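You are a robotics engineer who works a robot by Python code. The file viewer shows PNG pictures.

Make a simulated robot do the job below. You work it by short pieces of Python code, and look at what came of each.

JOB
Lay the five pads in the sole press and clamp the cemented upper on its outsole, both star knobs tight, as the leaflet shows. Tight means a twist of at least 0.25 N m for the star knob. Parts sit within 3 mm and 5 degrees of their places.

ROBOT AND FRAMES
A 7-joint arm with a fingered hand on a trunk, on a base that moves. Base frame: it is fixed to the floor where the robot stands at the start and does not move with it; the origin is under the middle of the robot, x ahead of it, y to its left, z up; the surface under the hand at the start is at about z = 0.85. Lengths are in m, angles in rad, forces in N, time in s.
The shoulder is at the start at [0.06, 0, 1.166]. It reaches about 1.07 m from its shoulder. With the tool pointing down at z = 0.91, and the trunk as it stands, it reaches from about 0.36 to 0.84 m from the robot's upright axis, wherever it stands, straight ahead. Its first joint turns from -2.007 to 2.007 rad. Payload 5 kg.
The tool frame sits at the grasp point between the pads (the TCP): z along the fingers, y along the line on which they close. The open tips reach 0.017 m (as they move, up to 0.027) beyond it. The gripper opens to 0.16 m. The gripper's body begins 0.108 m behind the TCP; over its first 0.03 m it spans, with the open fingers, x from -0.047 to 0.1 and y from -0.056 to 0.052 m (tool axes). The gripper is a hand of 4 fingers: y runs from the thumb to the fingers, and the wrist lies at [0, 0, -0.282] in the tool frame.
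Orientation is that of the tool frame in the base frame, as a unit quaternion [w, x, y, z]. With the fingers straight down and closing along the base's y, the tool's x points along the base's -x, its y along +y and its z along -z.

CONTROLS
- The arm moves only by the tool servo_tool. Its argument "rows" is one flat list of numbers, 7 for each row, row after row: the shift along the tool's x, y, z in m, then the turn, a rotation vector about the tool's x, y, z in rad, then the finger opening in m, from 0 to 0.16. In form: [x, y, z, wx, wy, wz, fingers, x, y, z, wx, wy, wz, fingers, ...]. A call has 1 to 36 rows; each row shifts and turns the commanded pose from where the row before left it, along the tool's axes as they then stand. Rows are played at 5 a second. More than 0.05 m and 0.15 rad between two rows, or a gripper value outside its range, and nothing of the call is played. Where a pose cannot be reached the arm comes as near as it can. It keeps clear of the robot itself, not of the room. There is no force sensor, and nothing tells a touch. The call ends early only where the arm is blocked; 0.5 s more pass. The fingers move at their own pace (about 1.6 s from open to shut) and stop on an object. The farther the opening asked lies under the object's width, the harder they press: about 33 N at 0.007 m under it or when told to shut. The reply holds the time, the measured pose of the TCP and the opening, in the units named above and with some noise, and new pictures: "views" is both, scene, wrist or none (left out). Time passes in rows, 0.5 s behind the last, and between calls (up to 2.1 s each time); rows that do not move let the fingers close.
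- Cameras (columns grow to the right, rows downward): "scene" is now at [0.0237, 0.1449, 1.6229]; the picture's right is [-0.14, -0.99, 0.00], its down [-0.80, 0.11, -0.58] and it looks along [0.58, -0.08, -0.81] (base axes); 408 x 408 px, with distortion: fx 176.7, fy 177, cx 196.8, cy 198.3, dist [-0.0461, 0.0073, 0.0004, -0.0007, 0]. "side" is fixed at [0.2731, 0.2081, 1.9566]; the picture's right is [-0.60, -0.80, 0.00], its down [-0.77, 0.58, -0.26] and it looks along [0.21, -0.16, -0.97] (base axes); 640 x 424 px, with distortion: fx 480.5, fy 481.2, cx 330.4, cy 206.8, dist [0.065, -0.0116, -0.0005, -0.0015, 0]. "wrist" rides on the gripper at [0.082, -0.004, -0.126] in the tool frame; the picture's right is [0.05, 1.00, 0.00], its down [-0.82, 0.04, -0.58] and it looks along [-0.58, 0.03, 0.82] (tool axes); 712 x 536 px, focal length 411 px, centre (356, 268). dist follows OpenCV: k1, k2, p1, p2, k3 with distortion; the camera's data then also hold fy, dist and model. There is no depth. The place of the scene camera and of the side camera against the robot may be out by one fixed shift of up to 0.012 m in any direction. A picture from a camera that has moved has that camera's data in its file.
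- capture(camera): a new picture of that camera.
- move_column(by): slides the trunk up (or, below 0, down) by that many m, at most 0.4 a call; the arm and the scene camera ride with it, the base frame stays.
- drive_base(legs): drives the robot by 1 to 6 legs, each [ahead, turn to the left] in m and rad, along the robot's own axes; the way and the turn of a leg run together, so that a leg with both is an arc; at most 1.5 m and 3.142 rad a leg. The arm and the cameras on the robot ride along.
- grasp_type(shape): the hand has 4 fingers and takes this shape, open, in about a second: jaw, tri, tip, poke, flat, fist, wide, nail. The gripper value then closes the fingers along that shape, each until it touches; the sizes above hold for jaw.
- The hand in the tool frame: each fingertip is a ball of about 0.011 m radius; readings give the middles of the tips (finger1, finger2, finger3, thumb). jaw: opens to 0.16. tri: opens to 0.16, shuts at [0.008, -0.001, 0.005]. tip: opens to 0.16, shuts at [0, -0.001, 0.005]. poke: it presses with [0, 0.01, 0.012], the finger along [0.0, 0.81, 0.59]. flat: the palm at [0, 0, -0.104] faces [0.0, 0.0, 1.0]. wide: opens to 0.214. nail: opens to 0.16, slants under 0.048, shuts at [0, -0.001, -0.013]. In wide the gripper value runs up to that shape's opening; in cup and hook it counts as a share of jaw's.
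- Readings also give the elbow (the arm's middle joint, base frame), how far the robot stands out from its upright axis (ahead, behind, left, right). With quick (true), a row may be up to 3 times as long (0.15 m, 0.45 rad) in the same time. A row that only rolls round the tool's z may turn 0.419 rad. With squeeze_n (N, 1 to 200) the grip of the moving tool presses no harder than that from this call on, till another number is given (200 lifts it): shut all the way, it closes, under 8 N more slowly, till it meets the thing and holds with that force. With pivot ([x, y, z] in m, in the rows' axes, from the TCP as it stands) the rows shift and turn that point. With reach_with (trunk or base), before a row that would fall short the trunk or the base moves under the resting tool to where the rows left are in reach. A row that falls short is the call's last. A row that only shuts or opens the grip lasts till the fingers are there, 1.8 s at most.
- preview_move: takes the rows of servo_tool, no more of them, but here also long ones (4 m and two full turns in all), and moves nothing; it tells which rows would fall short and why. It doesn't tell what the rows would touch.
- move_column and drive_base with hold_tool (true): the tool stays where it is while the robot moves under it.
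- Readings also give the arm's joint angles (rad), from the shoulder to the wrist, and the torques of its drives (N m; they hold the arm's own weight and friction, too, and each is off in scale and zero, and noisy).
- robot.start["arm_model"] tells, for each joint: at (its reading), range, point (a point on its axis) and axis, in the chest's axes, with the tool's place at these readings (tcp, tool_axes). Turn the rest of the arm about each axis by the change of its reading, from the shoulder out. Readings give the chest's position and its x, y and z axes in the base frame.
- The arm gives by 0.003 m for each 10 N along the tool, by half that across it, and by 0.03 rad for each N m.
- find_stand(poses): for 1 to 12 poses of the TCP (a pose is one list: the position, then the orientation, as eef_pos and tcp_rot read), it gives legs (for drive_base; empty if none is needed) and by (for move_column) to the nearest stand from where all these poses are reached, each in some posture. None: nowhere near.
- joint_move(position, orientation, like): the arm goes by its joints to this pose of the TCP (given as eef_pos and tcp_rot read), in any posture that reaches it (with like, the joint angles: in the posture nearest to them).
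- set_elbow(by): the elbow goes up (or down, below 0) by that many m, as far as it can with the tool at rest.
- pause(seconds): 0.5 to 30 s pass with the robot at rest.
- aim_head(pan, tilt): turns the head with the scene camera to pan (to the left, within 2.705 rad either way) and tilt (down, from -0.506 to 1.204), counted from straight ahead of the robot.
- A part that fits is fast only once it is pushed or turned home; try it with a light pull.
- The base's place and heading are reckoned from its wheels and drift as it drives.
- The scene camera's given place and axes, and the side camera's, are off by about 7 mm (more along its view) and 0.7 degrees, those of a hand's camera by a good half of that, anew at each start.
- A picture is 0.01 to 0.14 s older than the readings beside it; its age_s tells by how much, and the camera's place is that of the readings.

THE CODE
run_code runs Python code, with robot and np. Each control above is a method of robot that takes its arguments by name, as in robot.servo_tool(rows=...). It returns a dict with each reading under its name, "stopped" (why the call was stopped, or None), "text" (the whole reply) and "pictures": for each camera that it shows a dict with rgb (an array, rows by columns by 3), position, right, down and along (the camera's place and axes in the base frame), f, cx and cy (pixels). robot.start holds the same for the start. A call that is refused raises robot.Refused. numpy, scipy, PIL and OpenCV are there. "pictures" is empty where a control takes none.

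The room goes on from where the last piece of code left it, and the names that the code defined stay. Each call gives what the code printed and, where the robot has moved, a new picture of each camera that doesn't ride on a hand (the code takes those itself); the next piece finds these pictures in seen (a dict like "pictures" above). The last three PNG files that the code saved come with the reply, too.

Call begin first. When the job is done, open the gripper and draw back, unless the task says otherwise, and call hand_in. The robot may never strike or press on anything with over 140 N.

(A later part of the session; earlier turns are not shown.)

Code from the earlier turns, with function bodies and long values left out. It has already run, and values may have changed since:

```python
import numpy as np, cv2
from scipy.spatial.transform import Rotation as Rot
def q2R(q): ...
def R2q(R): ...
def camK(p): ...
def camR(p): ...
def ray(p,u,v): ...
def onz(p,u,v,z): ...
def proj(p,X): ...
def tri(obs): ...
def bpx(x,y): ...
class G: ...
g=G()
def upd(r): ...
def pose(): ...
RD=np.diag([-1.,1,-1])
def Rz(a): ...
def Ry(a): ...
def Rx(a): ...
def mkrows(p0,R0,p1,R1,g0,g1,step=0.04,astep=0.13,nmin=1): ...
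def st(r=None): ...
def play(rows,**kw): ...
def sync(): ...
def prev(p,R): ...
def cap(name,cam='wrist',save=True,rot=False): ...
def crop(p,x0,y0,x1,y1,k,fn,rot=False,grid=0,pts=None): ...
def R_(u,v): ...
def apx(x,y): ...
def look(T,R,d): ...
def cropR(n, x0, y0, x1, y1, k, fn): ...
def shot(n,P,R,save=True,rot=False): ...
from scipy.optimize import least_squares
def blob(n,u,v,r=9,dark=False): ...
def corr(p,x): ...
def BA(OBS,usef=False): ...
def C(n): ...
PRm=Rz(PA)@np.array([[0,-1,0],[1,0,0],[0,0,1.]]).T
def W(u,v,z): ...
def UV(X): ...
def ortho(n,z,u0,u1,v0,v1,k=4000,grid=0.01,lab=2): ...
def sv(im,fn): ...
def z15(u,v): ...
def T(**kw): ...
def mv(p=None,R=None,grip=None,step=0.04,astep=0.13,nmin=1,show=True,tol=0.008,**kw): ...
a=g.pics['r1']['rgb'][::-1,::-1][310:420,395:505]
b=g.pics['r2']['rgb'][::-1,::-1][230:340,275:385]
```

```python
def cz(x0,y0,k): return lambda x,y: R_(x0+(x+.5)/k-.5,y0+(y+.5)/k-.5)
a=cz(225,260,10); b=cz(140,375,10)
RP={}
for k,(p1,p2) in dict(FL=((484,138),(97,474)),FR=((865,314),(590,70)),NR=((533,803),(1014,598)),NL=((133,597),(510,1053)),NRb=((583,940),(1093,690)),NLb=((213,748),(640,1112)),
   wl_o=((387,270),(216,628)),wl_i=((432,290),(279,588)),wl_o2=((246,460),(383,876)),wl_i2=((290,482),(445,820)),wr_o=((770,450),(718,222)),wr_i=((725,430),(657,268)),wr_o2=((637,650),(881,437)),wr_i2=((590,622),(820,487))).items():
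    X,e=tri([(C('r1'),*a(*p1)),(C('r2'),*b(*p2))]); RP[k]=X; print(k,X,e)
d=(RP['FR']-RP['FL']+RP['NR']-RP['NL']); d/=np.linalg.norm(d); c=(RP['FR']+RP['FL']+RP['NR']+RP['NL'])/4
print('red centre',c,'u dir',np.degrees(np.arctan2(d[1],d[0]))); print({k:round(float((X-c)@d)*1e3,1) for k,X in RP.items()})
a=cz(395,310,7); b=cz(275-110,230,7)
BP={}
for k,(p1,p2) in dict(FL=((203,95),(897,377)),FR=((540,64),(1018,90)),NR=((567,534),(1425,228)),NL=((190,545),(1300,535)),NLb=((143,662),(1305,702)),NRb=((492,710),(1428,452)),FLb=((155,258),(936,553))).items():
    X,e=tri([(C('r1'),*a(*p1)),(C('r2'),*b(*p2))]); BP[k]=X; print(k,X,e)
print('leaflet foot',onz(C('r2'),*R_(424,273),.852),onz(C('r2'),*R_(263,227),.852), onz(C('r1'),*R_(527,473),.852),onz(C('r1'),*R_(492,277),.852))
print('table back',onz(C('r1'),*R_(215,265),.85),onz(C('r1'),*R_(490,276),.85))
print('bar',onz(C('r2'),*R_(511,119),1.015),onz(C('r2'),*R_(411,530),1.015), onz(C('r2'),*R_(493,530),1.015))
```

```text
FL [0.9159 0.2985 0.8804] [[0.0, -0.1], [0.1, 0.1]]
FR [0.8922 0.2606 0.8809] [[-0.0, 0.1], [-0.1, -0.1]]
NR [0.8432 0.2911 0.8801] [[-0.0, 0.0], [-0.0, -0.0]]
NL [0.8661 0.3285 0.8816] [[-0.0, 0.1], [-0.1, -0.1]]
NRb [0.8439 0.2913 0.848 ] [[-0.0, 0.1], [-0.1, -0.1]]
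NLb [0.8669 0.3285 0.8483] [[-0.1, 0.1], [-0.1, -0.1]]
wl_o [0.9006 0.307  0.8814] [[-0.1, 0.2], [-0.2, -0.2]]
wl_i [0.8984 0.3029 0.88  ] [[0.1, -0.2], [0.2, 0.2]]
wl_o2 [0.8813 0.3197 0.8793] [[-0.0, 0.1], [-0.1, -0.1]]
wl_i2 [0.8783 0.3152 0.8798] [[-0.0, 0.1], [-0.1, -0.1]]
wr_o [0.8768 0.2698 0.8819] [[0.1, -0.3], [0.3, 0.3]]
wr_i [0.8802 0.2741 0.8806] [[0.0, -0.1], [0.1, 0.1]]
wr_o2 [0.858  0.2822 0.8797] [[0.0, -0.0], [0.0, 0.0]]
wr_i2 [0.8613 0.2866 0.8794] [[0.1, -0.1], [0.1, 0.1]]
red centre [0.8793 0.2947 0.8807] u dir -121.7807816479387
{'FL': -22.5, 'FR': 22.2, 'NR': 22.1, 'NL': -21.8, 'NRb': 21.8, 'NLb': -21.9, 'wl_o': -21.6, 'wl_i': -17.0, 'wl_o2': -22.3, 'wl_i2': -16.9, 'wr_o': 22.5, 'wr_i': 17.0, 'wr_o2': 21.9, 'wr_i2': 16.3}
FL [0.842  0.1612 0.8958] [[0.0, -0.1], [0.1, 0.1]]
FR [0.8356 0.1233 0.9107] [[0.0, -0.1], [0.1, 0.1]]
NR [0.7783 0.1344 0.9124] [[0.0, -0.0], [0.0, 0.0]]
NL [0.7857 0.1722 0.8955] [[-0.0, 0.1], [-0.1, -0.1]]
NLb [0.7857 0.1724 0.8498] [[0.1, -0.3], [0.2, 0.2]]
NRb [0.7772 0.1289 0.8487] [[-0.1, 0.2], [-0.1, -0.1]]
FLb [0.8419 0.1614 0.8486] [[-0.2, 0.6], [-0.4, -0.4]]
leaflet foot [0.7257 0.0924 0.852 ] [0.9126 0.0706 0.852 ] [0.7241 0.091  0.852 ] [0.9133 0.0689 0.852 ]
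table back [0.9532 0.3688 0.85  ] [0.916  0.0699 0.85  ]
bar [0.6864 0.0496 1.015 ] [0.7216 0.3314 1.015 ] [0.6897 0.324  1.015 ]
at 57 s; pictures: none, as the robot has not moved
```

```python
mv([0.70,0.24,1.19],Rz(-80)@RD,show=False)
mv([0.42,0.22,1.2],Rz(-97)@RD)
def grip(w,**kw):
    r=play([[0,0,0,0,0,0,w]],**kw); g.grip=w; print('gap',r['finger_gap'],r['fingertips']); return r
ims=[]
for sh in ['jaw','tri','tip','nail']:
    upd(robot.grasp_type(shape=sh)); print(sh,g.r['finger_gap'],g.r['fingertips']); g.grip=0.16
    for w in [0.08,0.058,0.035,0.02]:
        grip(w)
        if w==0.058: ims.append(cap('t',save=False)['rgb'][::-1,::-1])
sv(np.vstack([np.hstack(ims[:2]),np.hstack(ims[2:])]),'a.png')
```

```text
t 59.8 pos [0.4192 0.2166 1.1996] err(mm) [-0.8 -3.4 -0.4] rot err(deg) [-0.1 -0.2  0.2] gap 0.1599 stop None 
  q [-1.239, -0.031, -0.677, 1.88, -0.469, 1.524, 0.243] tau [0.28, -13.09, 1.14, -10.53, 0.0, -0.15, 0.07] elb [0.0891, 0.0084, 1.5527] chestz 1.1669
jaw 0.1599 [[0.0303, 0.091, 0.0057], [0.0, 0.0899, 0.0061], [-0.0296, 0.09, 0.0059], [-0.0006, -0.0918, 0.0041]]
gap 0.0776 [[0.0303, 0.0495, 0.006], [-0.001, 0.0497, 0.0058], [-0.0302, 0.0489, 0.0066], [-0.0003, -0.0527, 0.0044]]
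gap 0.0576 [[0.0304, 0.0385, 0.0059], [0.0, 0.0389, 0.0053], [-0.029, 0.0395, 0.0056], [0.0, -0.0413, 0.0041]]
gap 0.0347 [[0.0307, 0.0289, 0.0055], [0.0003, 0.0282, 0.0058], [-0.0296, 0.0287, 0.0055], [0.0001, -0.0294, 0.0049]]
gap 0.0185 [[0.0304, 0.0198, 0.0076], [0.0003, 0.0204, 0.0072], [-0.0302, 0.0206, 0.0068], [-0.0001, -0.0221, 0.0033]]
tri 0.16 [[0.0314, 0.0895, 0.0074], [0.0001, 0.0885, 0.0069], [-0.0303, 0.1149, -0.0068], [0.0003, -0.0871, 0.0058]]
gap 0.0718 [[0.03, 0.0452, 0.0061], [-0.0002, 0.0445, 0.0062], [-0.0301, 0.1216, -0.0124], [0.0002, -0.0485, 0.0041]]
gap 0.0554 [[0.0297, 0.0394, 0.0071], [0.0, 0.0391, 0.0062], [-0.0299, 0.1231, -0.013], [0.0001, -0.04, 0.0043]]
gap 0.0347 [[0.0298, 0.0267, 0.0061], [-0.0006, 0.0276, 0.0064], [-0.0299, 0.1231, -0.013], [0.0, -0.0296, 0.0026]]
gap 0.0202 [[0.03, 0.0188, 0.0061], [0.0008, 0.0187, 0.0056], [-0.0301, 0.1246, -0.0148], [-0.0004, -0.0209, 0.0032]]
tip 0.16 [[0.0291, 0.1151, -0.0067], [0.0003, 0.0888, 0.0065], [-0.0301, 0.1246, -0.0148], [0.0001, -0.0881, 0.0064]]
gap 0.0812 [[0.0302, 0.1241, -0.0133], [-0.0002, 0.0492, 0.0057], [-0.0301, 0.1246, -0.0148], [-0.0004, -0.0549, 0.0036]]
gap 0.056 [[0.0291, 0.1238, -0.0147], [-0.0005, 0.0385, 0.0064], [-0.03, 0.1243, -0.0142], [0.0003, -0.0409, 0.0042]]
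gap 0.0332 [[0.0291, 0.1238, -0.0147], [-0.0001, 0.0273, 0.0062], [-0.0299, 0.1208, -0.0129], [0.0003, -0.0294, 0.0045]]
gap 0.018 [[0.0301, 0.1222, -0.0141], [-0.0002, 0.0171, 0.0054], [-0.0302, 0.1239, -0.012], [-0.0001, -0.0199, 0.0028]]
nail 0.1603 [[0.0309, 0.1255, -0.015], [0.0, 0.0886, 0.007], [-0.0297, 0.1251, -0.0152], [0.0004, -0.088, 0.0056]]
gap 0.0796 [[0.0304, 0.1234, -0.0127], [0.0005, 0.0509, 0.0054], [-0.03, 0.1263, -0.0168], [-0.0007, -0.0539, 0.0034]]
gap 0.0556 [[0.0297, 0.1218, -0.0132], [0.0005, 0.0307, -0.0061], [-0.0302, 0.123, -0.0133], [0.0005, -0.0359, -0.006]]
gap 0.0348 [[0.0298, 0.1235, -0.0145], [0.0, 0.0273, -0.0126], [-0.0295, 0.1236, -0.0143], [0.0004, -0.0301, -0.0141]]
gap 0.0187 [[0.0299, 0.1217, -0.0118], [-0.0004, 0.0192, -0.0116], [-0.0301, 0.1236, -0.0143], [0.0004, -0.0218, -0.0137]]
at 88 s; pictures: scene, side, a.png
```

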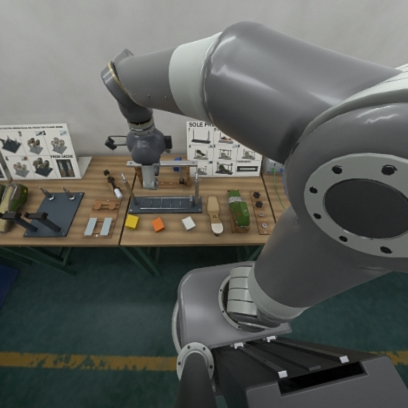

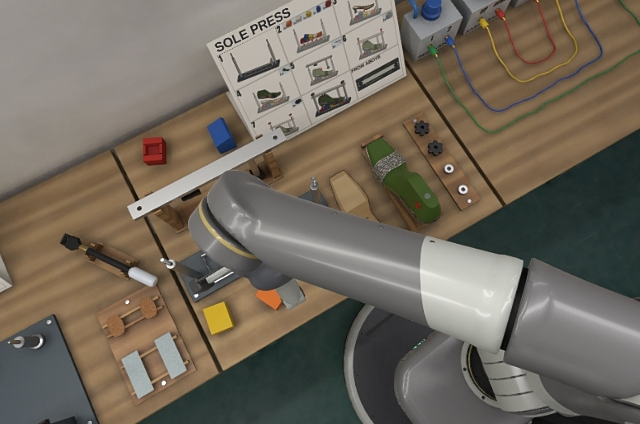

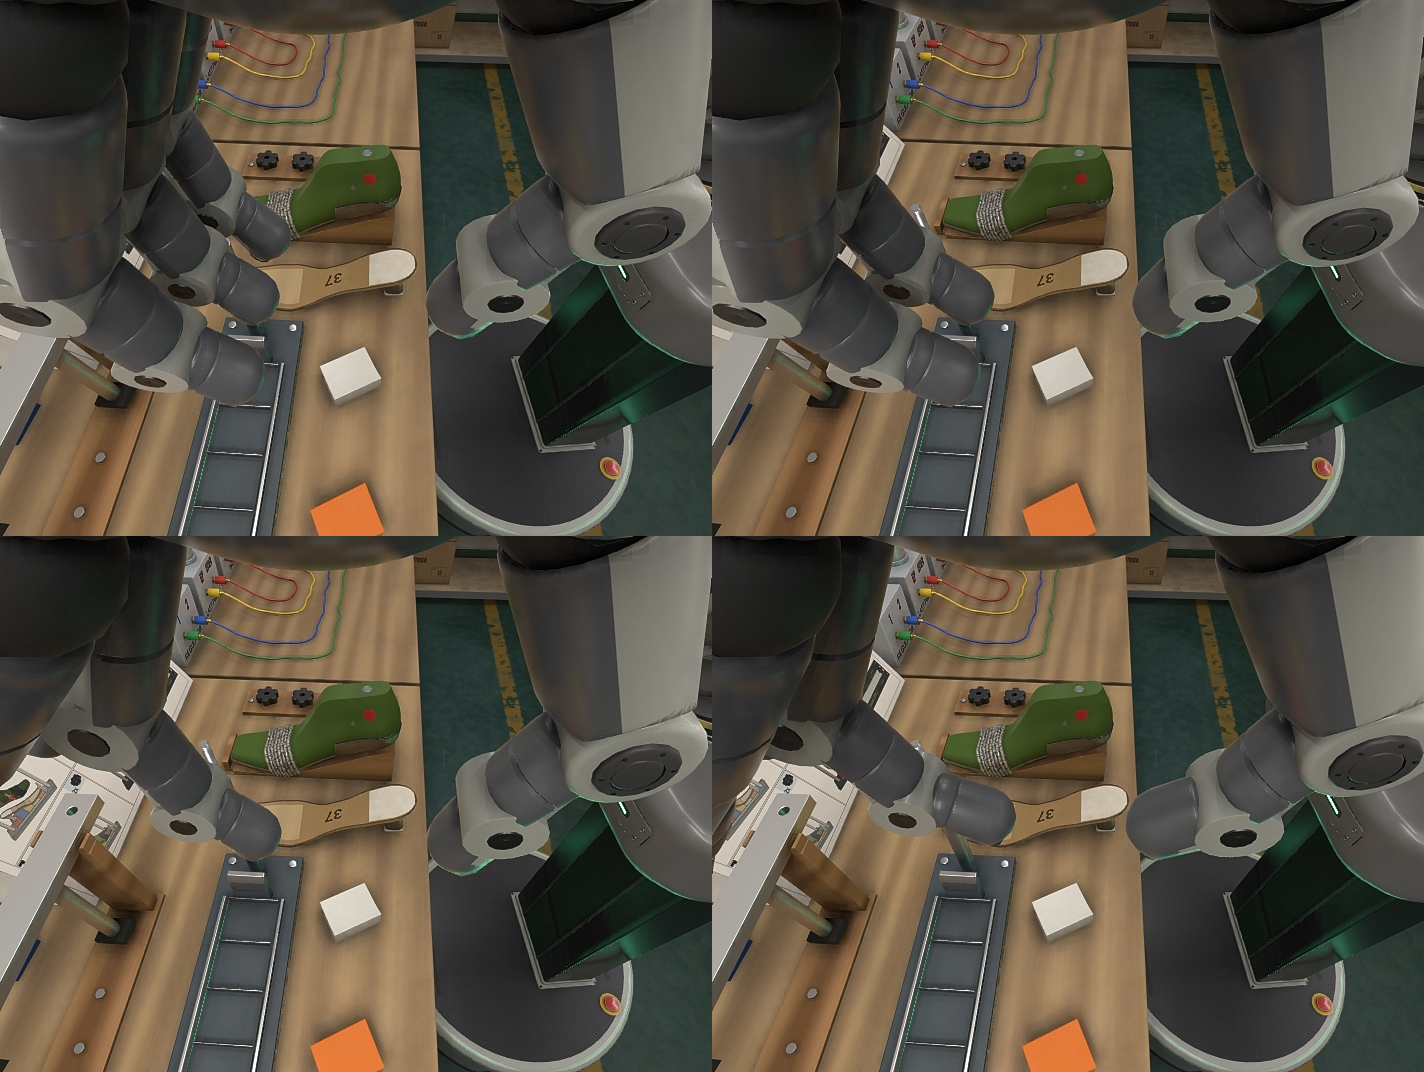

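```python
sv(np.vstack([ortho(n,0.855,-0.2,0.2,0.09,0.19) for n in ['s2','s4','s6']]),'a.png')
sv(np.vstack([ortho(n,0.870,-0.2,0.2,-0.05,0.05) for n in ['p3','p2','p4']]),'b.png')
cropR('p3',190,0,570,320,4,'c.png')
```

```text
at 88 s; pictures: a.png, b.png, c.png
```

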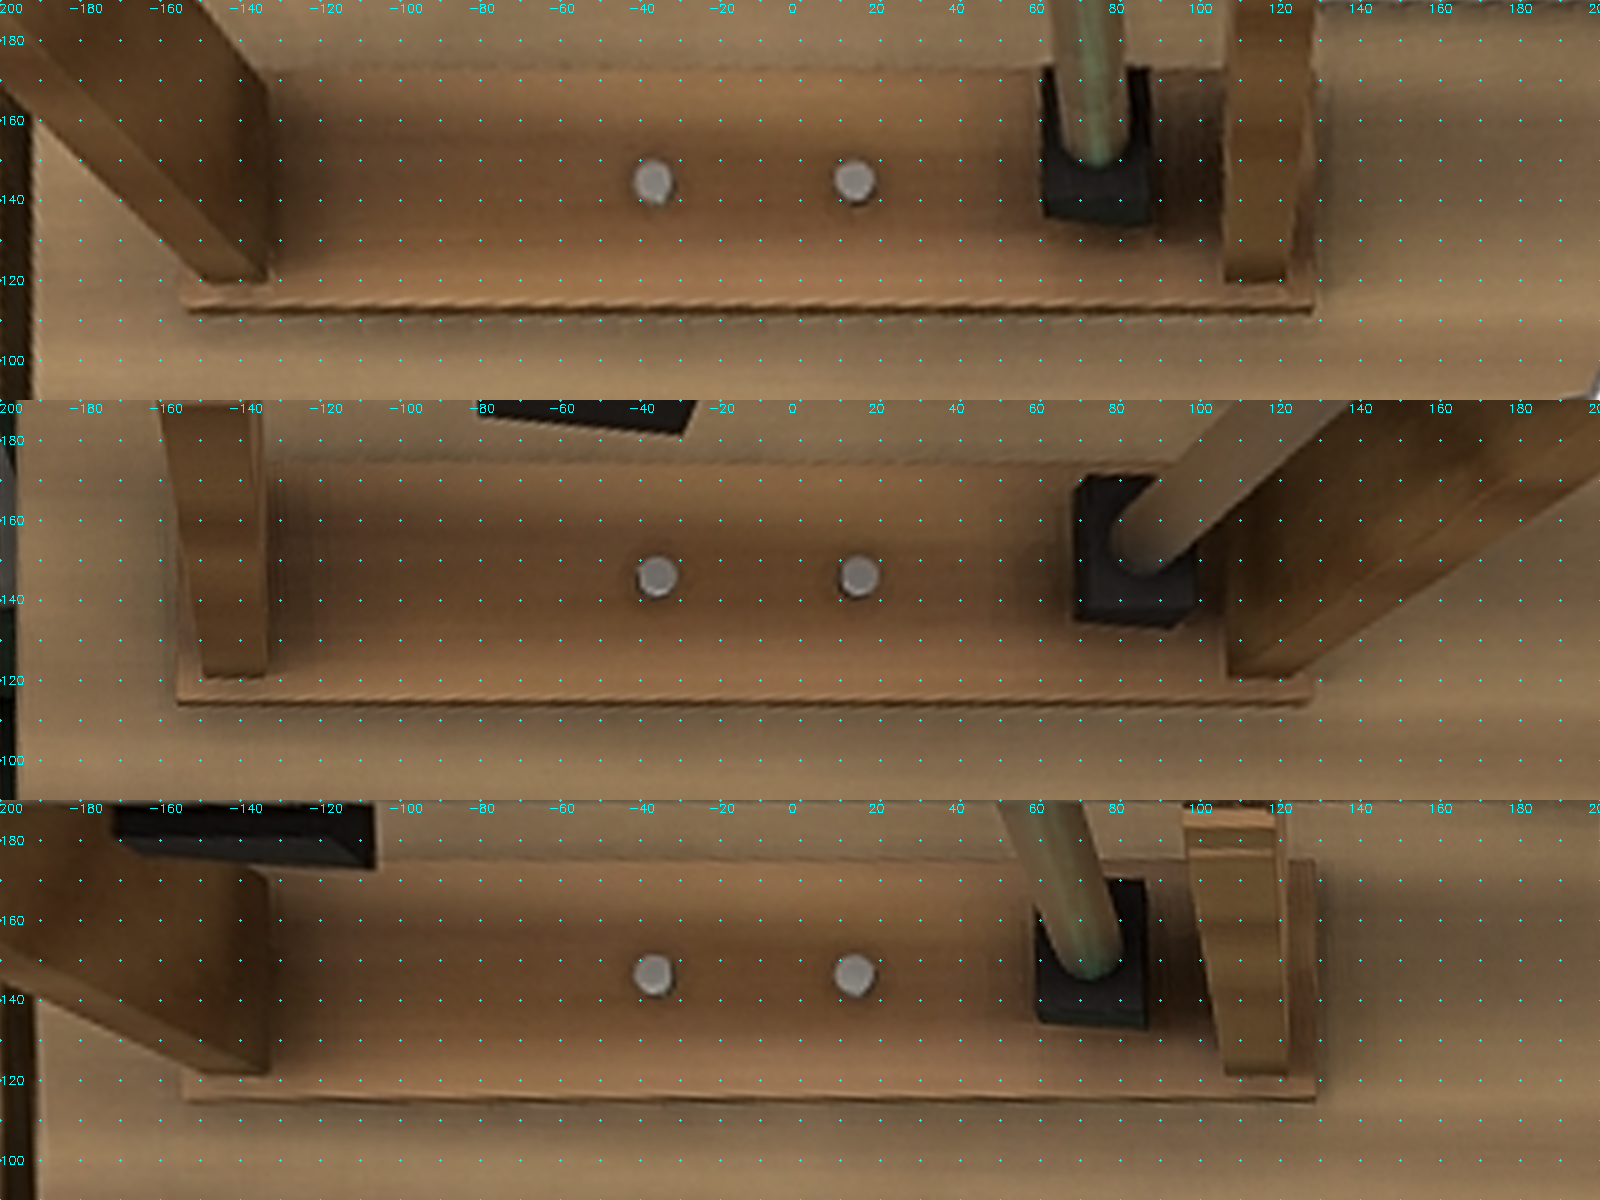

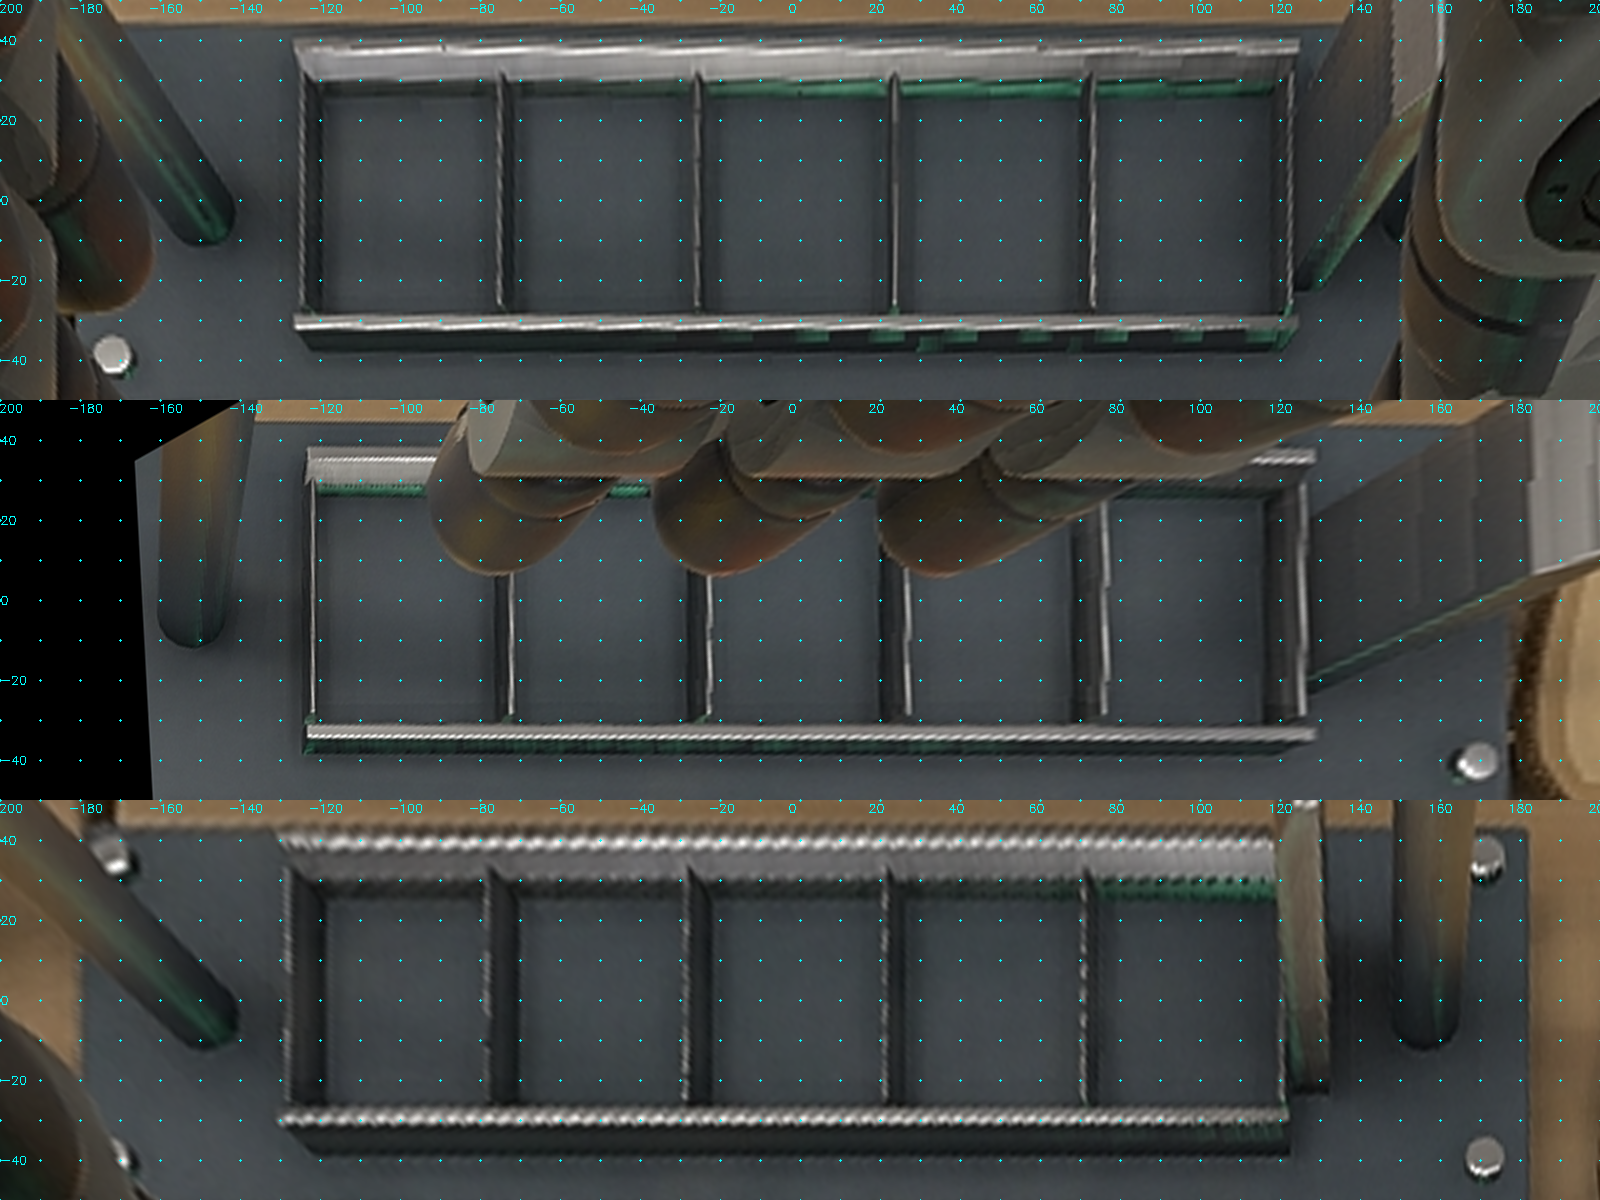

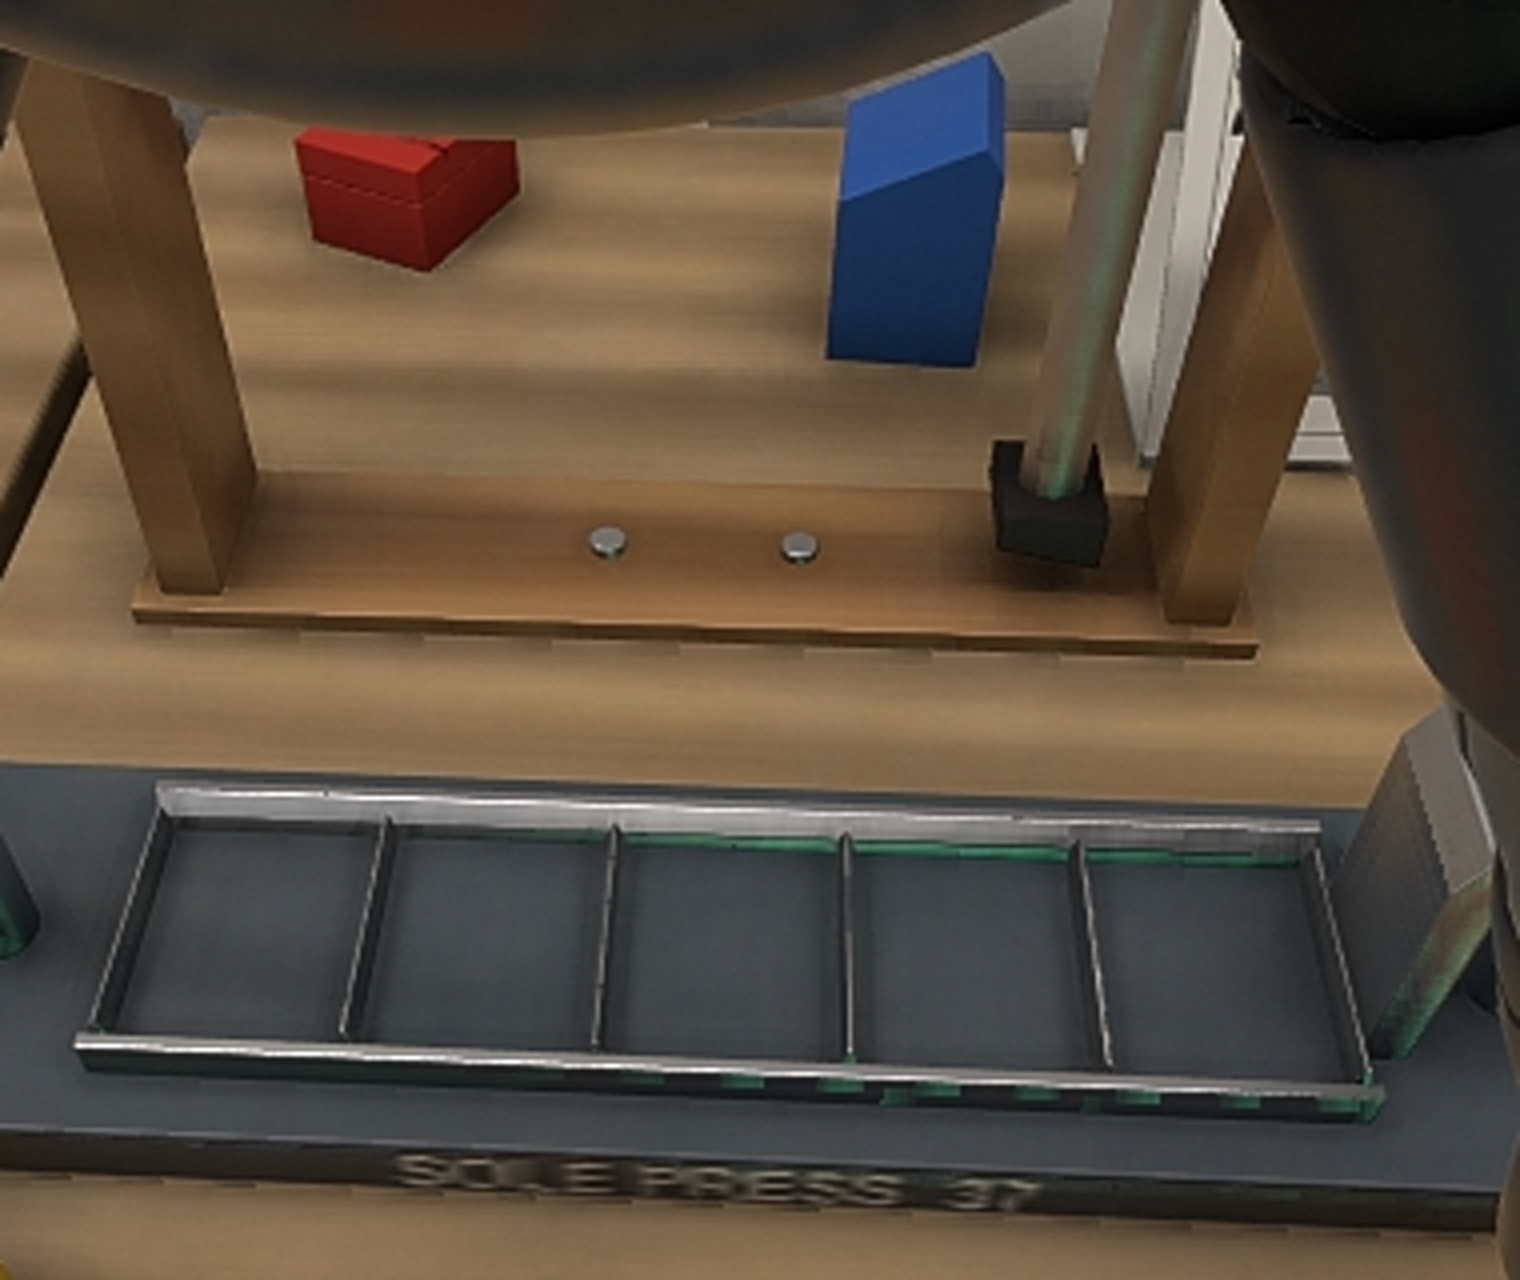

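```python
upd(robot.grasp_type(shape='jaw')); grip(0.075)
p=cap('h1','scene',save=False)
P,R=pose()
pts=[P+R@np.array([x,0,z]) for z in (0,-0.108,-0.167,-0.22,-0.28) for x in (-0.05,0,0.05,0.1)]
crop(p,90,30,200,200,7,'a.png',pts=proj(p,pts))
R=Rz(-50)@Ry(-35)@RD
shot('w1',[0.55,0.0,1.25],R,rot=True)
shot('w2',[0.58,-0.40,1.25],Rz(-30)@Ry(-35)@RD,rot=True)
```

```text
gap 0.0732 [[0.0303, 0.0471, 0.0058], [0.0006, 0.0475, 0.0063], [-0.0307, 0.0474, 0.0059], [0.0002, -0.0489, 0.0044]]
t 94.2 pos [ 0.5494 -0.0002  1.2505] err(mm) [-0.6 -0.2  0.5] rot err(deg) [-0.1  0.2 -0.3] gap 0.0743 stop None 
  q [-1.192, -0.086, -0.834, 1.909, -1.091, 1.375, -0.483] tau [0.02, -8.82, 2.29, -10.6, -0.99, -0.52, 0.13] elb [0.0808, -0.0153, 1.5557] chestz 1.1655
t 97.6 pos [ 0.5787 -0.4041  1.2519] err(mm) [-1.3 -4.1  1.9] rot err(deg) [-0.2 -0.  -0.1] gap 0.0744 stop None 
  q [-1.557, -0.309, -2.061, 1.641, -0.56, 0.871, -1.712] tau [-0.04, 13.7, 5.89, -11.06, 0.01, -1.09, 0.1] elb [0.092, -0.1341, 1.5286] chestz 1.1657
at 98 s; pictures: scene, side, a.png, w1.png, w2.png
```

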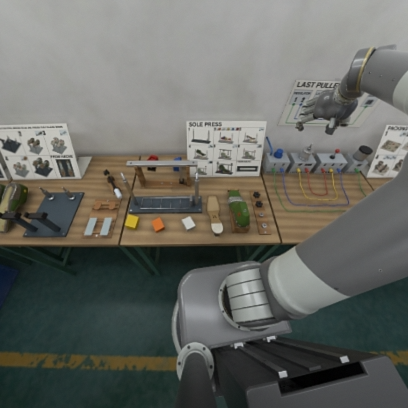

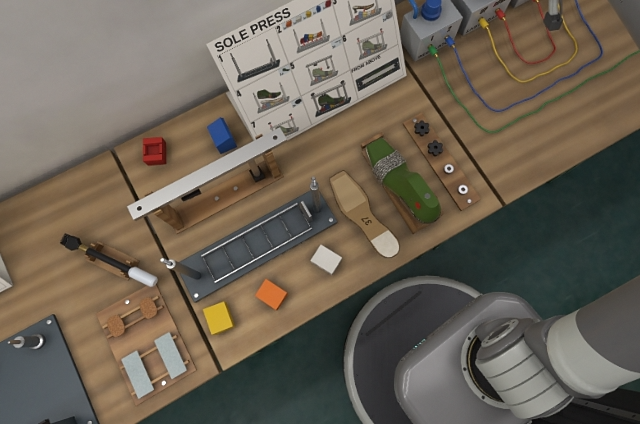

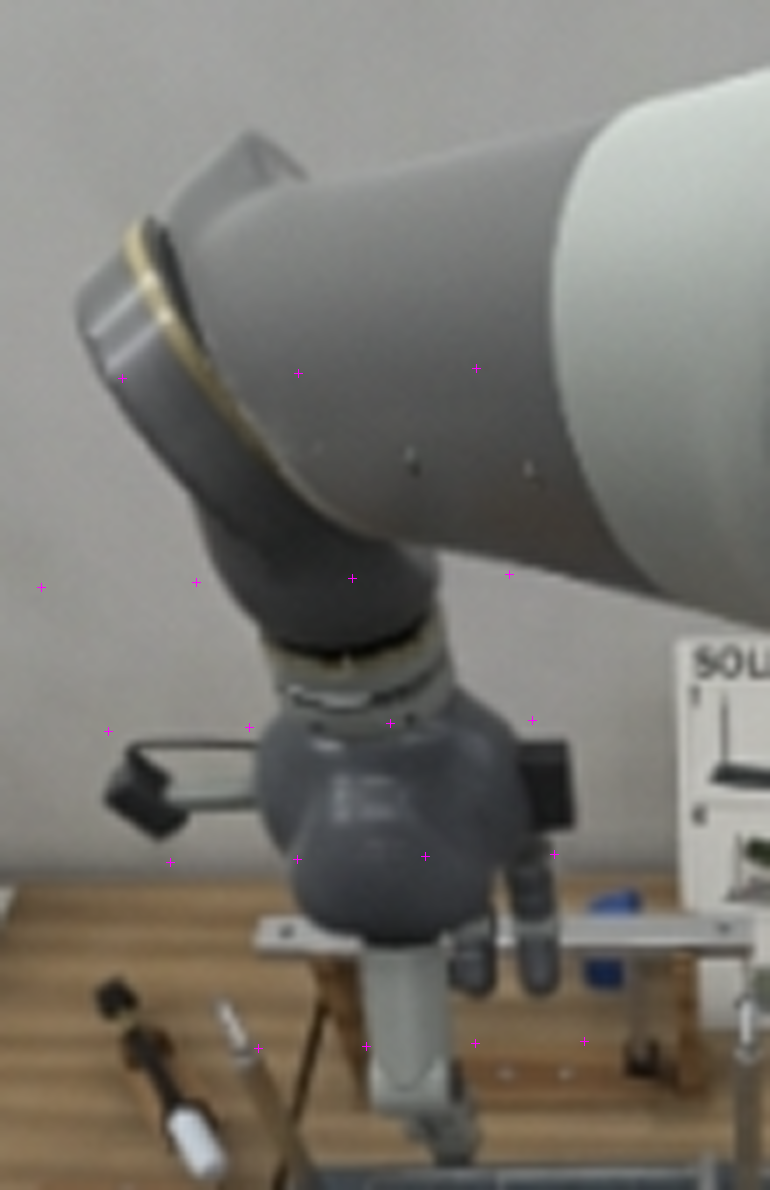

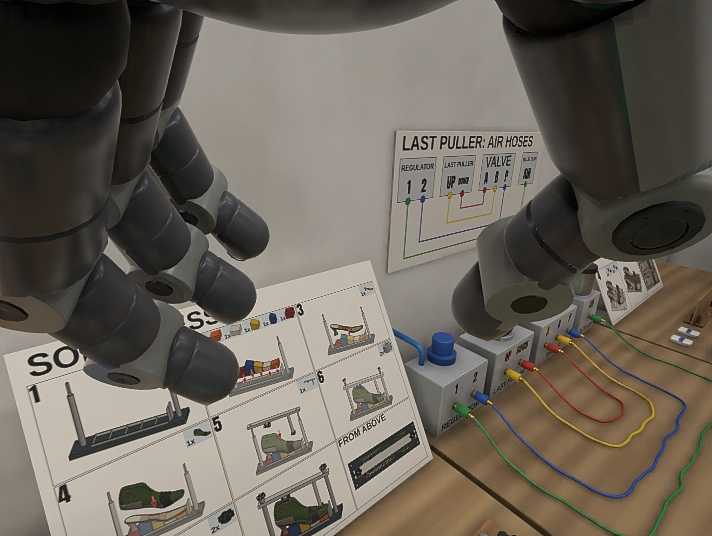

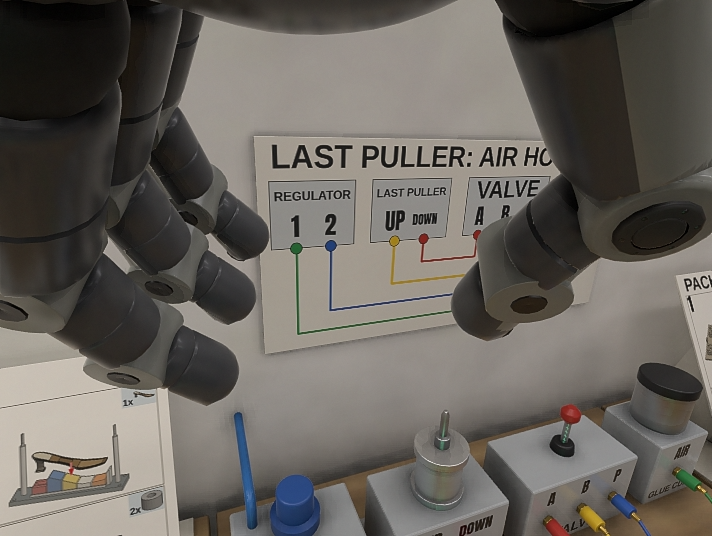

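```python
for a,b in [((395,130),(254,136)),((388,273),(266,353)),((408,202),(296,248)),((450,194),(394,241))]:
    X,e=tri([(C('w1'),*R_(*a)),(C('w2'),*R_(*b))]); print(X,UV(X),e)
print('red',UV([0.8793,0.2947,0.88]),'blue',UV([0.8097,0.1452,.88]))
AM=robot.start['arm_model']; Q0=np.array(AM['at']); QR=np.array(AM['range']); AP=np.array(AM['point']); AA=np.array(AM['axis']); AA/=np.linalg.norm(AA,axis=1)[:,None]
def fk(q,chest=None,chestR=None):
    chest=np.array(g.r['chest position']) if chest is None else chest; R=np.array(g.r['chest axes']).T if chestR is None else chestR
    t=chest.copy(); pts=[];ax=[]
    for i in range(7):
        pts.append(R@AP[i]+t); ax.append(R@AA[i])
        Ri=Rot.from_rotvec(AA[i]*(q[i]-Q0[i])).as_matrix(); t=t+R@(AP[i]-Ri@AP[i]); R=R@Ri
    return R@np.array(AM['tcp'])+t,R@np.array(AM['tool_axes']).T,np.array(pts),np.array(ax)
print(fk(g.r['joint angles'])[0],g.r['eef_pos'])
def ik(P,R,q0,q3=None,chest=None):
    def f(q):
        p,Rm,_,_=fk(q,chest); return np.r_[(p-P)*10,Rot.from_matrix(Rm@R.T).as_rotvec(),(q[2]-(q0[2] if q3 is None else q3))*0.05]
    s=least_squares(f,np.array(q0,float)); return s.x,np.linalg.norm(s.fun[:6])
for q3 in [-0.6,0,0.6]:
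  for yaw,q7 in [(83,-3),(-277,3),(-97,0)]:
    for u,tl in [(-0.1,-12),(-0.05,0),(0.05,12)]:
        # tl: lean of the wrist toward the heel
        Rr=Rot.from_rotvec(PRm[:,1]*np.radians(-tl)).as_matrix()@Rz(yaw)@RD
        q,e=ik(W(u,0,0.89),Rr,[-0.3,0.5,q3,1.8,-0.1,0.9,q7]); print(q3,yaw,u,q.round(2),round(e,3))
```

```text
[ 0.8684 -0.4452  1.2937] [0.6242 0.404  1.2937] [[0.0, -0.3], [0.0, 0.4]]
[ 0.8654 -0.4453  1.0553] [0.6247 0.4011 1.0553] [[0.2, 0.4], [-0.1, -0.7]]
[ 0.8593 -0.4819  1.1783] [0.6618 0.3997 1.1783] [[0.1, 0.7], [-0.1, -1.1]]
[ 0.843  -0.5956  1.18  ] [0.7766 0.3978 1.18  ] [[-0.1, -0.3], [0.1, 0.5]]
red [-0.1112  0.3214  0.88  ] blue [0.0459 0.2713 0.88  ]
[ 0.5787 -0.4029  1.2531] [0.5787, -0.4041, 1.2519]
-0.6 83 -0.1 [-0.95  0.78 -0.6   1.76  0.65  0.91 -3.41] 0.0
-0.6 83 -0.05 [-0.96  0.78 -0.6   1.74  0.33  0.95 -3.19] 0.0
-0.6 83 0.05 [-0.91  0.75 -0.6   1.82  0.05  0.94 -3.07] 0.0
-0.6 -277 -0.1 [-0.95  0.78 -0.6   1.76  0.65  0.91  2.87] 0.0
-0.6 -277 -0.05 [-0.96  0.78 -0.6   1.74  0.33  0.95  3.09] 0.0
-0.6 -277 0.05 [-0.91  0.75 -0.6   1.82  0.05  0.94  3.22] 0.0
-0.6 -97 -0.1 [-0.95  0.78 -0.6   1.76  0.65  0.91 -0.27] 0.0
-0.6 -97 -0.05 [-0.96  0.78 -0.6   1.74  0.33  0.95 -0.05] 0.0
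-0.6 -97 0.05 [-0.91  0.75 -0.6   1.82  0.05  0.94  0.07] 0.0
0 83 -0.1 [-0.5   0.69  0.    1.76  0.12  0.7  -2.95] 0.0
0 83 -0.05 [-0.51  0.68 -0.    1.74 -0.22  0.84 -2.73] 0.0
0 83 0.05 [-0.45  0.65 -0.    1.82 -0.49  0.93 -2.64] 0.0
0 -277 -0.1 [-0.5   0.69 -0.    1.76  0.12  0.7   3.34] 0.0
0 -277 -0.05 [-0.51  0.68  0.    1.74 -0.22  0.84  3.55] 0.0
0 -277 0.05 [-0.45  0.65  0.    1.82 -0.49  0.93  3.65] 0.0
0 -97 -0.1 [-0.5   0.69 -0.    1.76  0.12  0.7   0.2 ] 0.0
0 -97 -0.05 [-0.51  0.68  0.    1.74 -0.22  0.84  0.41] 0.0
0 -97 0.05 [-0.45  0.65 -0.    1.82 -0.49  0.93  0.51] 0.0
0.6 83 -0.1 [-0.04  0.78  0.6   1.76 -0.6   0.72 -2.4 ] 0.0
0.6 83 -0.05 [-0.06  0.78  0.6   1.74 -0.83  0.95 -2.33] 0.0
0.6 83 0.05 [ 0.02  0.75  0.6   1.82 -1.02  1.11 -2.33] 0.0
0.6 -277 -0.1 [-0.04  0.78  0.6   1.76 -0.6   0.72  3.88] 0.0
0.6 -277 -0.05 [-0.06  0.78  0.6   1.74 -0.83  0.95  3.95] 0.0
0.6 -277 0.05 [ 0.02  0.75  0.6   1.82 -1.02  1.11  3.95] 0.0
0.6 -97 -0.1 [-0.04  0.78  0.6   1.76 -0.6   0.72  0.74] 0.0
0.6 -97 -0.05 [-0.06  0.78  0.6   1.74 -0.83  0.95  0.81] 0.0
0.6 -97 0.05 [ 0.02  0.75  0.6   1.82 -1.02  1.11  0.81] 0.0
at 98 s; pictures: none, as the robot has not moved
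```

```python
def fproj(p,X):
    Xc=(np.asarray(X)-p['position'])@camR(p); return Xc[...,:2]/Xc[...,2:]*p['f']+[p['cx'],p['cy']]
def prism_edges(prof,hw):
    n=len(prof); E=[]  # (A,B,n1,n2)
    N=[]
    for i in range(n):
        d=np.array(prof[(i+1)%n])-prof[i]; m=np.array([d[1],0,-d[0]]); N.append(m/np.linalg.norm(m))
    for i in range(n):
        a,b=prof[i],prof[(i+1)%n]
        for s in (-1,1): E.append((np.array([a[0],s*hw,a[1]]),np.array([b[0],s*hw,b[1]]),N[i],np.array([0,s,0.])))
        if N[i]@N[i-1]<0.8: E.append((np.array([a[0],-hw,a[1]]),np.array([a[0],hw,a[1]]),N[i],N[i-1]))
    return E
def padprof(name,d):
    L=d[0]/2
    if name=='white': return [(-L,0),(L,0),(L,d[3]),(-0.0058,d[4]),(-L,d[2])]
    if name=='orange': return [(-L,0),(L,0),(L,d[3]),(-0.006,d[4]),(-L,d[2])]
    if name=='blue': return [(-L,0),(L,0),(L,d[3]),(-0.0165,d[4]),(-L,d[2])]
    return [(-L,0),(L,0),(L,d[3]),(-L,d[2])]
DIM=dict(white=[.0443,.058,.0252,.022,.0215],orange=[.0443,.058,.0225,.0298,.024],yellow=[.0443,.058,.042,.0285,0],blue=[.0443,.058,.056,.0465,.0625],red=[.0443,.058,.0315,.0315,0])
def colmask(name,rgb):
    h=cv2.cvtColor(rgb,cv2.COLOR_RGB2HSV).astype(int); H,S,V=h[...,0],h[...,1],h[...,2]
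    if name=='white': return (S<50)&(V>70)
    if name=='orange': return (H>3)&(H<15)&(S>165)&(V>50)
    if name=='yellow': return (H>17)&(H<32)&(S>165)&(V>50)
    if name=='blue': return (H>100)&(H<125)&(S>100)
    if name=='red': return ((H<5)|(H>172))&(S>150)
def samp(im,uv): return cv2.remap(im,uv[...,0].astype('f4'),uv[...,1].astype('f4'),cv2.INTER_LINEAR)
def edgefit(pics,edges_fn,x0,prior,maskfn=None,ranges=(8,5,3,2),thr=10,dens=3,verbose=True):
    # edges_fn(x,i)-> list of (A,B,n1,n2) in base frame
    x0=np.array(x0,float); x=x0.copy(); prior=np.array(prior,float)
    ims=[cv2.GaussianBlur(p['rgb'].astype('f4'),(0,0),0.7) for p in pics]; mks=[maskfn(p['rgb']).astype('f4') if maskfn else None for p in pics]
    for rg in ranges:
        M=[]
        for i,p in enumerate(pics):
            for j,(A,B,n1,n2) in enumerate(edges_fn(x,i)):
                w=p['position']-(A+B)/2; w/=np.linalg.norm(w)
                if n1 is not None:
                    v1,v2=n1@w,n2@w
                    if max(v1,v2)<0.12: continue
                a,b=fproj(p,A),fproj(p,B); l=np.linalg.norm(b-a)
                if l<6: continue
                t=np.linspace(0.1,0.9,max(2,int(l/dens))); X=A+t[:,None]*(B-A); uv=fproj(p,X); nn=np.array([a[1]-b[1],b[0]-a[0]])/l
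                s=np.arange(-rg-1,rg+1.01,0.25); Pp=uv[:,None,:]+s[None,:,None]*nn; I=samp(ims[i],Pp)
                Gd=np.linalg.norm(I[:,6:]-I[:,:-6],axis=-1); sm=s[3:-3]; k=(Gd*np.exp(-.5*(sm/(rg*1.2))**2)).argmax(1)
                ok=(k>0)&(k<len(sm)-1)&(Gd[np.arange(len(k)),k]>thr)&(uv[:,0]>4)&(uv[:,0]<707)&(uv[:,1]>4)&(uv[:,1]<531)
                off=np.zeros(len(k))
                for m in range(len(k)):
                    lo,hi=max(0,k[m]-5),min(len(sm),k[m]+6); ww=np.clip(Gd[m,lo:hi]-0.6*Gd[m,k[m]],0,None)+1e-9; off[m]=ww@sm[lo:hi]/ww.sum()
                q=uv+off[:,None]*nn
                if maskfn:
                    ins=[]
                    for sg in (-1,1): ins.append(samp(mks[i],(q+sg*2.5*nn)[None])[0]>0.5)
                    if n1 is not None and min(v1,v2)>0.12: ok&=ins[0]&ins[1]
                    else: ok&=ins[0]|ins[1]
                if ok.sum(): M.append((i,j,t[ok],q[ok],nn))
        def f(z):
            Es=[edges_fn(z,i) for i in range(len(pics))]
            return np.concatenate([(fproj(pics[i],Es[i][j][0]+t[:,None]*(Es[i][j][1]-Es[i][j][0]))-q)@nn for i,j,t,q,nn in M])
        sc=max(0.4,rg/4)
        def f2(z):
            r=f(z); return np.r_[np.sign(r)*sc*np.sqrt(np.log1p((r/sc)**2)),(z-x0)/prior]
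        sol=least_squares(f2,x,x_scale=np.minimum(prior,0.001)); x=sol.x
    r=f(x); sd=np.sqrt(np.diag(np.linalg.inv(sol.jac.T@sol.jac)))
    if verbose: print('n',len(r),'med res',np.median(abs(r)).round(2),'inl',(abs(r)<1).mean().round(2))
    return x,sd,M
def overlay(p,E,k=3,mar=25,M=None,i=0,size=None):
    uv=np.array([fproj(p,np.array([e[0],e[1]])) for e in E]); lo=np.maximum(uv.reshape(-1,2).min(0)-mar,0).astype(int); hi=np.minimum(uv.reshape(-1,2).max(0)+mar,[712,536]).astype(int)
    if size: k=size/(hi[1]-lo[1])
    im=cv2.resize(p['rgb'][lo[1]:hi[1],lo[0]:hi[0]],None,fx=k,fy=k,interpolation=cv2.INTER_CUBIC)
    for e,ab in zip(E,uv):
        w=p['position']-(e[0]+e[1])/2
        if e[2] is not None and max(e[2]@w,e[3]@w)<0: continue
        L=np.linalg.norm(ab[1]-ab[0])*k
        for t in np.linspace(0,1,max(2,int(L/7))):
            q=((ab[0]+t*(ab[1]-ab[0]))-lo+.5)*k-.5; cv2.circle(im,tuple(np.round(q).astype(int).tolist()),1,(0,255,255),-1)
    return im[::-1,::-1]
def hcat(ims):
    h=max(i.shape[0] for i in ims); return np.hstack([np.pad(i,((0,h-i.shape[0]),(0,4),(0,0))) for i in ims])
def xf(E,R,t): return [(R@a+t,R@b+t,None if n1 is None else R@n1,None if n2 is None else R@n2) for a,b,n1,n2 in E]
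def padR(yaw): return Rz(yaw)@np.array([[0,-1,0],[1,0,0],[0,0,1.]]).T
ZT=0.849
PAD={}
for name,x0,ns in [('orange',(.431,.269,20),['p2','p3','p4']),('white',(.419,.1235,21),['p1','p2','p3','p4']),('yellow',(.457,.388,-12.6),['s3','s4','s6','p3']),('blue',(.8097,.1452,169),['r1','r2']),('red',(.8793,.2947,-31.8),['r1','r2'])]:
    pics=[C(n) for n in ns]
    def ef(x,i):  # per-picture shift takes up the pose errors of the readings
        return xf(prism_edges(padprof(name,x[4:9]),x[5]/2),padR(np.degrees(x[3])),x[:3]+x[9+3*i:12+3*i])
    x,sd,M=edgefit(pics,ef,[x0[0],x0[1],ZT,np.radians(x0[2])]+DIM[name]+[0]*3*len(ns),[.01,.01,.002,.2]+[.002]*5+[.0003]*3*len(ns),lambda im:colmask(name,im),ranges=(5,3,2))
    print(name,x[:3],np.degrees(x[3]).round(1),x[4:9]*1e3,(x[9:]*1e3).round(1)); PAD[name]=x
    if name in('orange','white','blue'): sv(hcat([overlay(p,ef(x,i),size=330) for i,p in enumerate(pics)]),name+'.png')
```

```text
n 370 med res 0.12 inl 1.0
orange [0.4307 0.2688 0.8513] 19.9 [43.6683 56.8533 22.2363 27.5624 23.0749] [-0.6  0.1 -0.   0.6  0.   0.   0.  -0.1  0.1]
n 359 med res 0.11 inl 0.97
white [0.4197 0.124  0.8517] 21.0 [44.0941 57.3088 24.662  21.1816 21.3882] [ 0.2 -0.5  0.3 -0.4  0.1 -0.1  0.2  0.4 -0.2 -0.   0.  -0. ]
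n 339 med res 0.2 inl 0.99
yellow [0.4583 0.3885 0.8493] -13.9 [44.653  57.3048 43.6666 27.0169 -0.    ] [-0.3  0.8  0.1 -0.6 -0.   0.1  0.2 -0.4 -0.3  0.7 -0.4  0.1]
n 229 med res 0.07 inl 0.98
blue [0.8099 0.1452 0.8488] 169.1 [43.8342 57.6371 57.4404 46.7875 62.9788] [-0.1  0.  -0.   0.1 -0.   0. ]
n 225 med res 0.08 inl 0.99
red [0.8796 0.2948 0.8494] -31.6 [44.4915 58.0315 31.0687 30.9247 -0.    ] [-0.   0.1 -0.   0.  -0.1  0. ]
at 98 s; pictures: orange.png, white.png, blue.png
```

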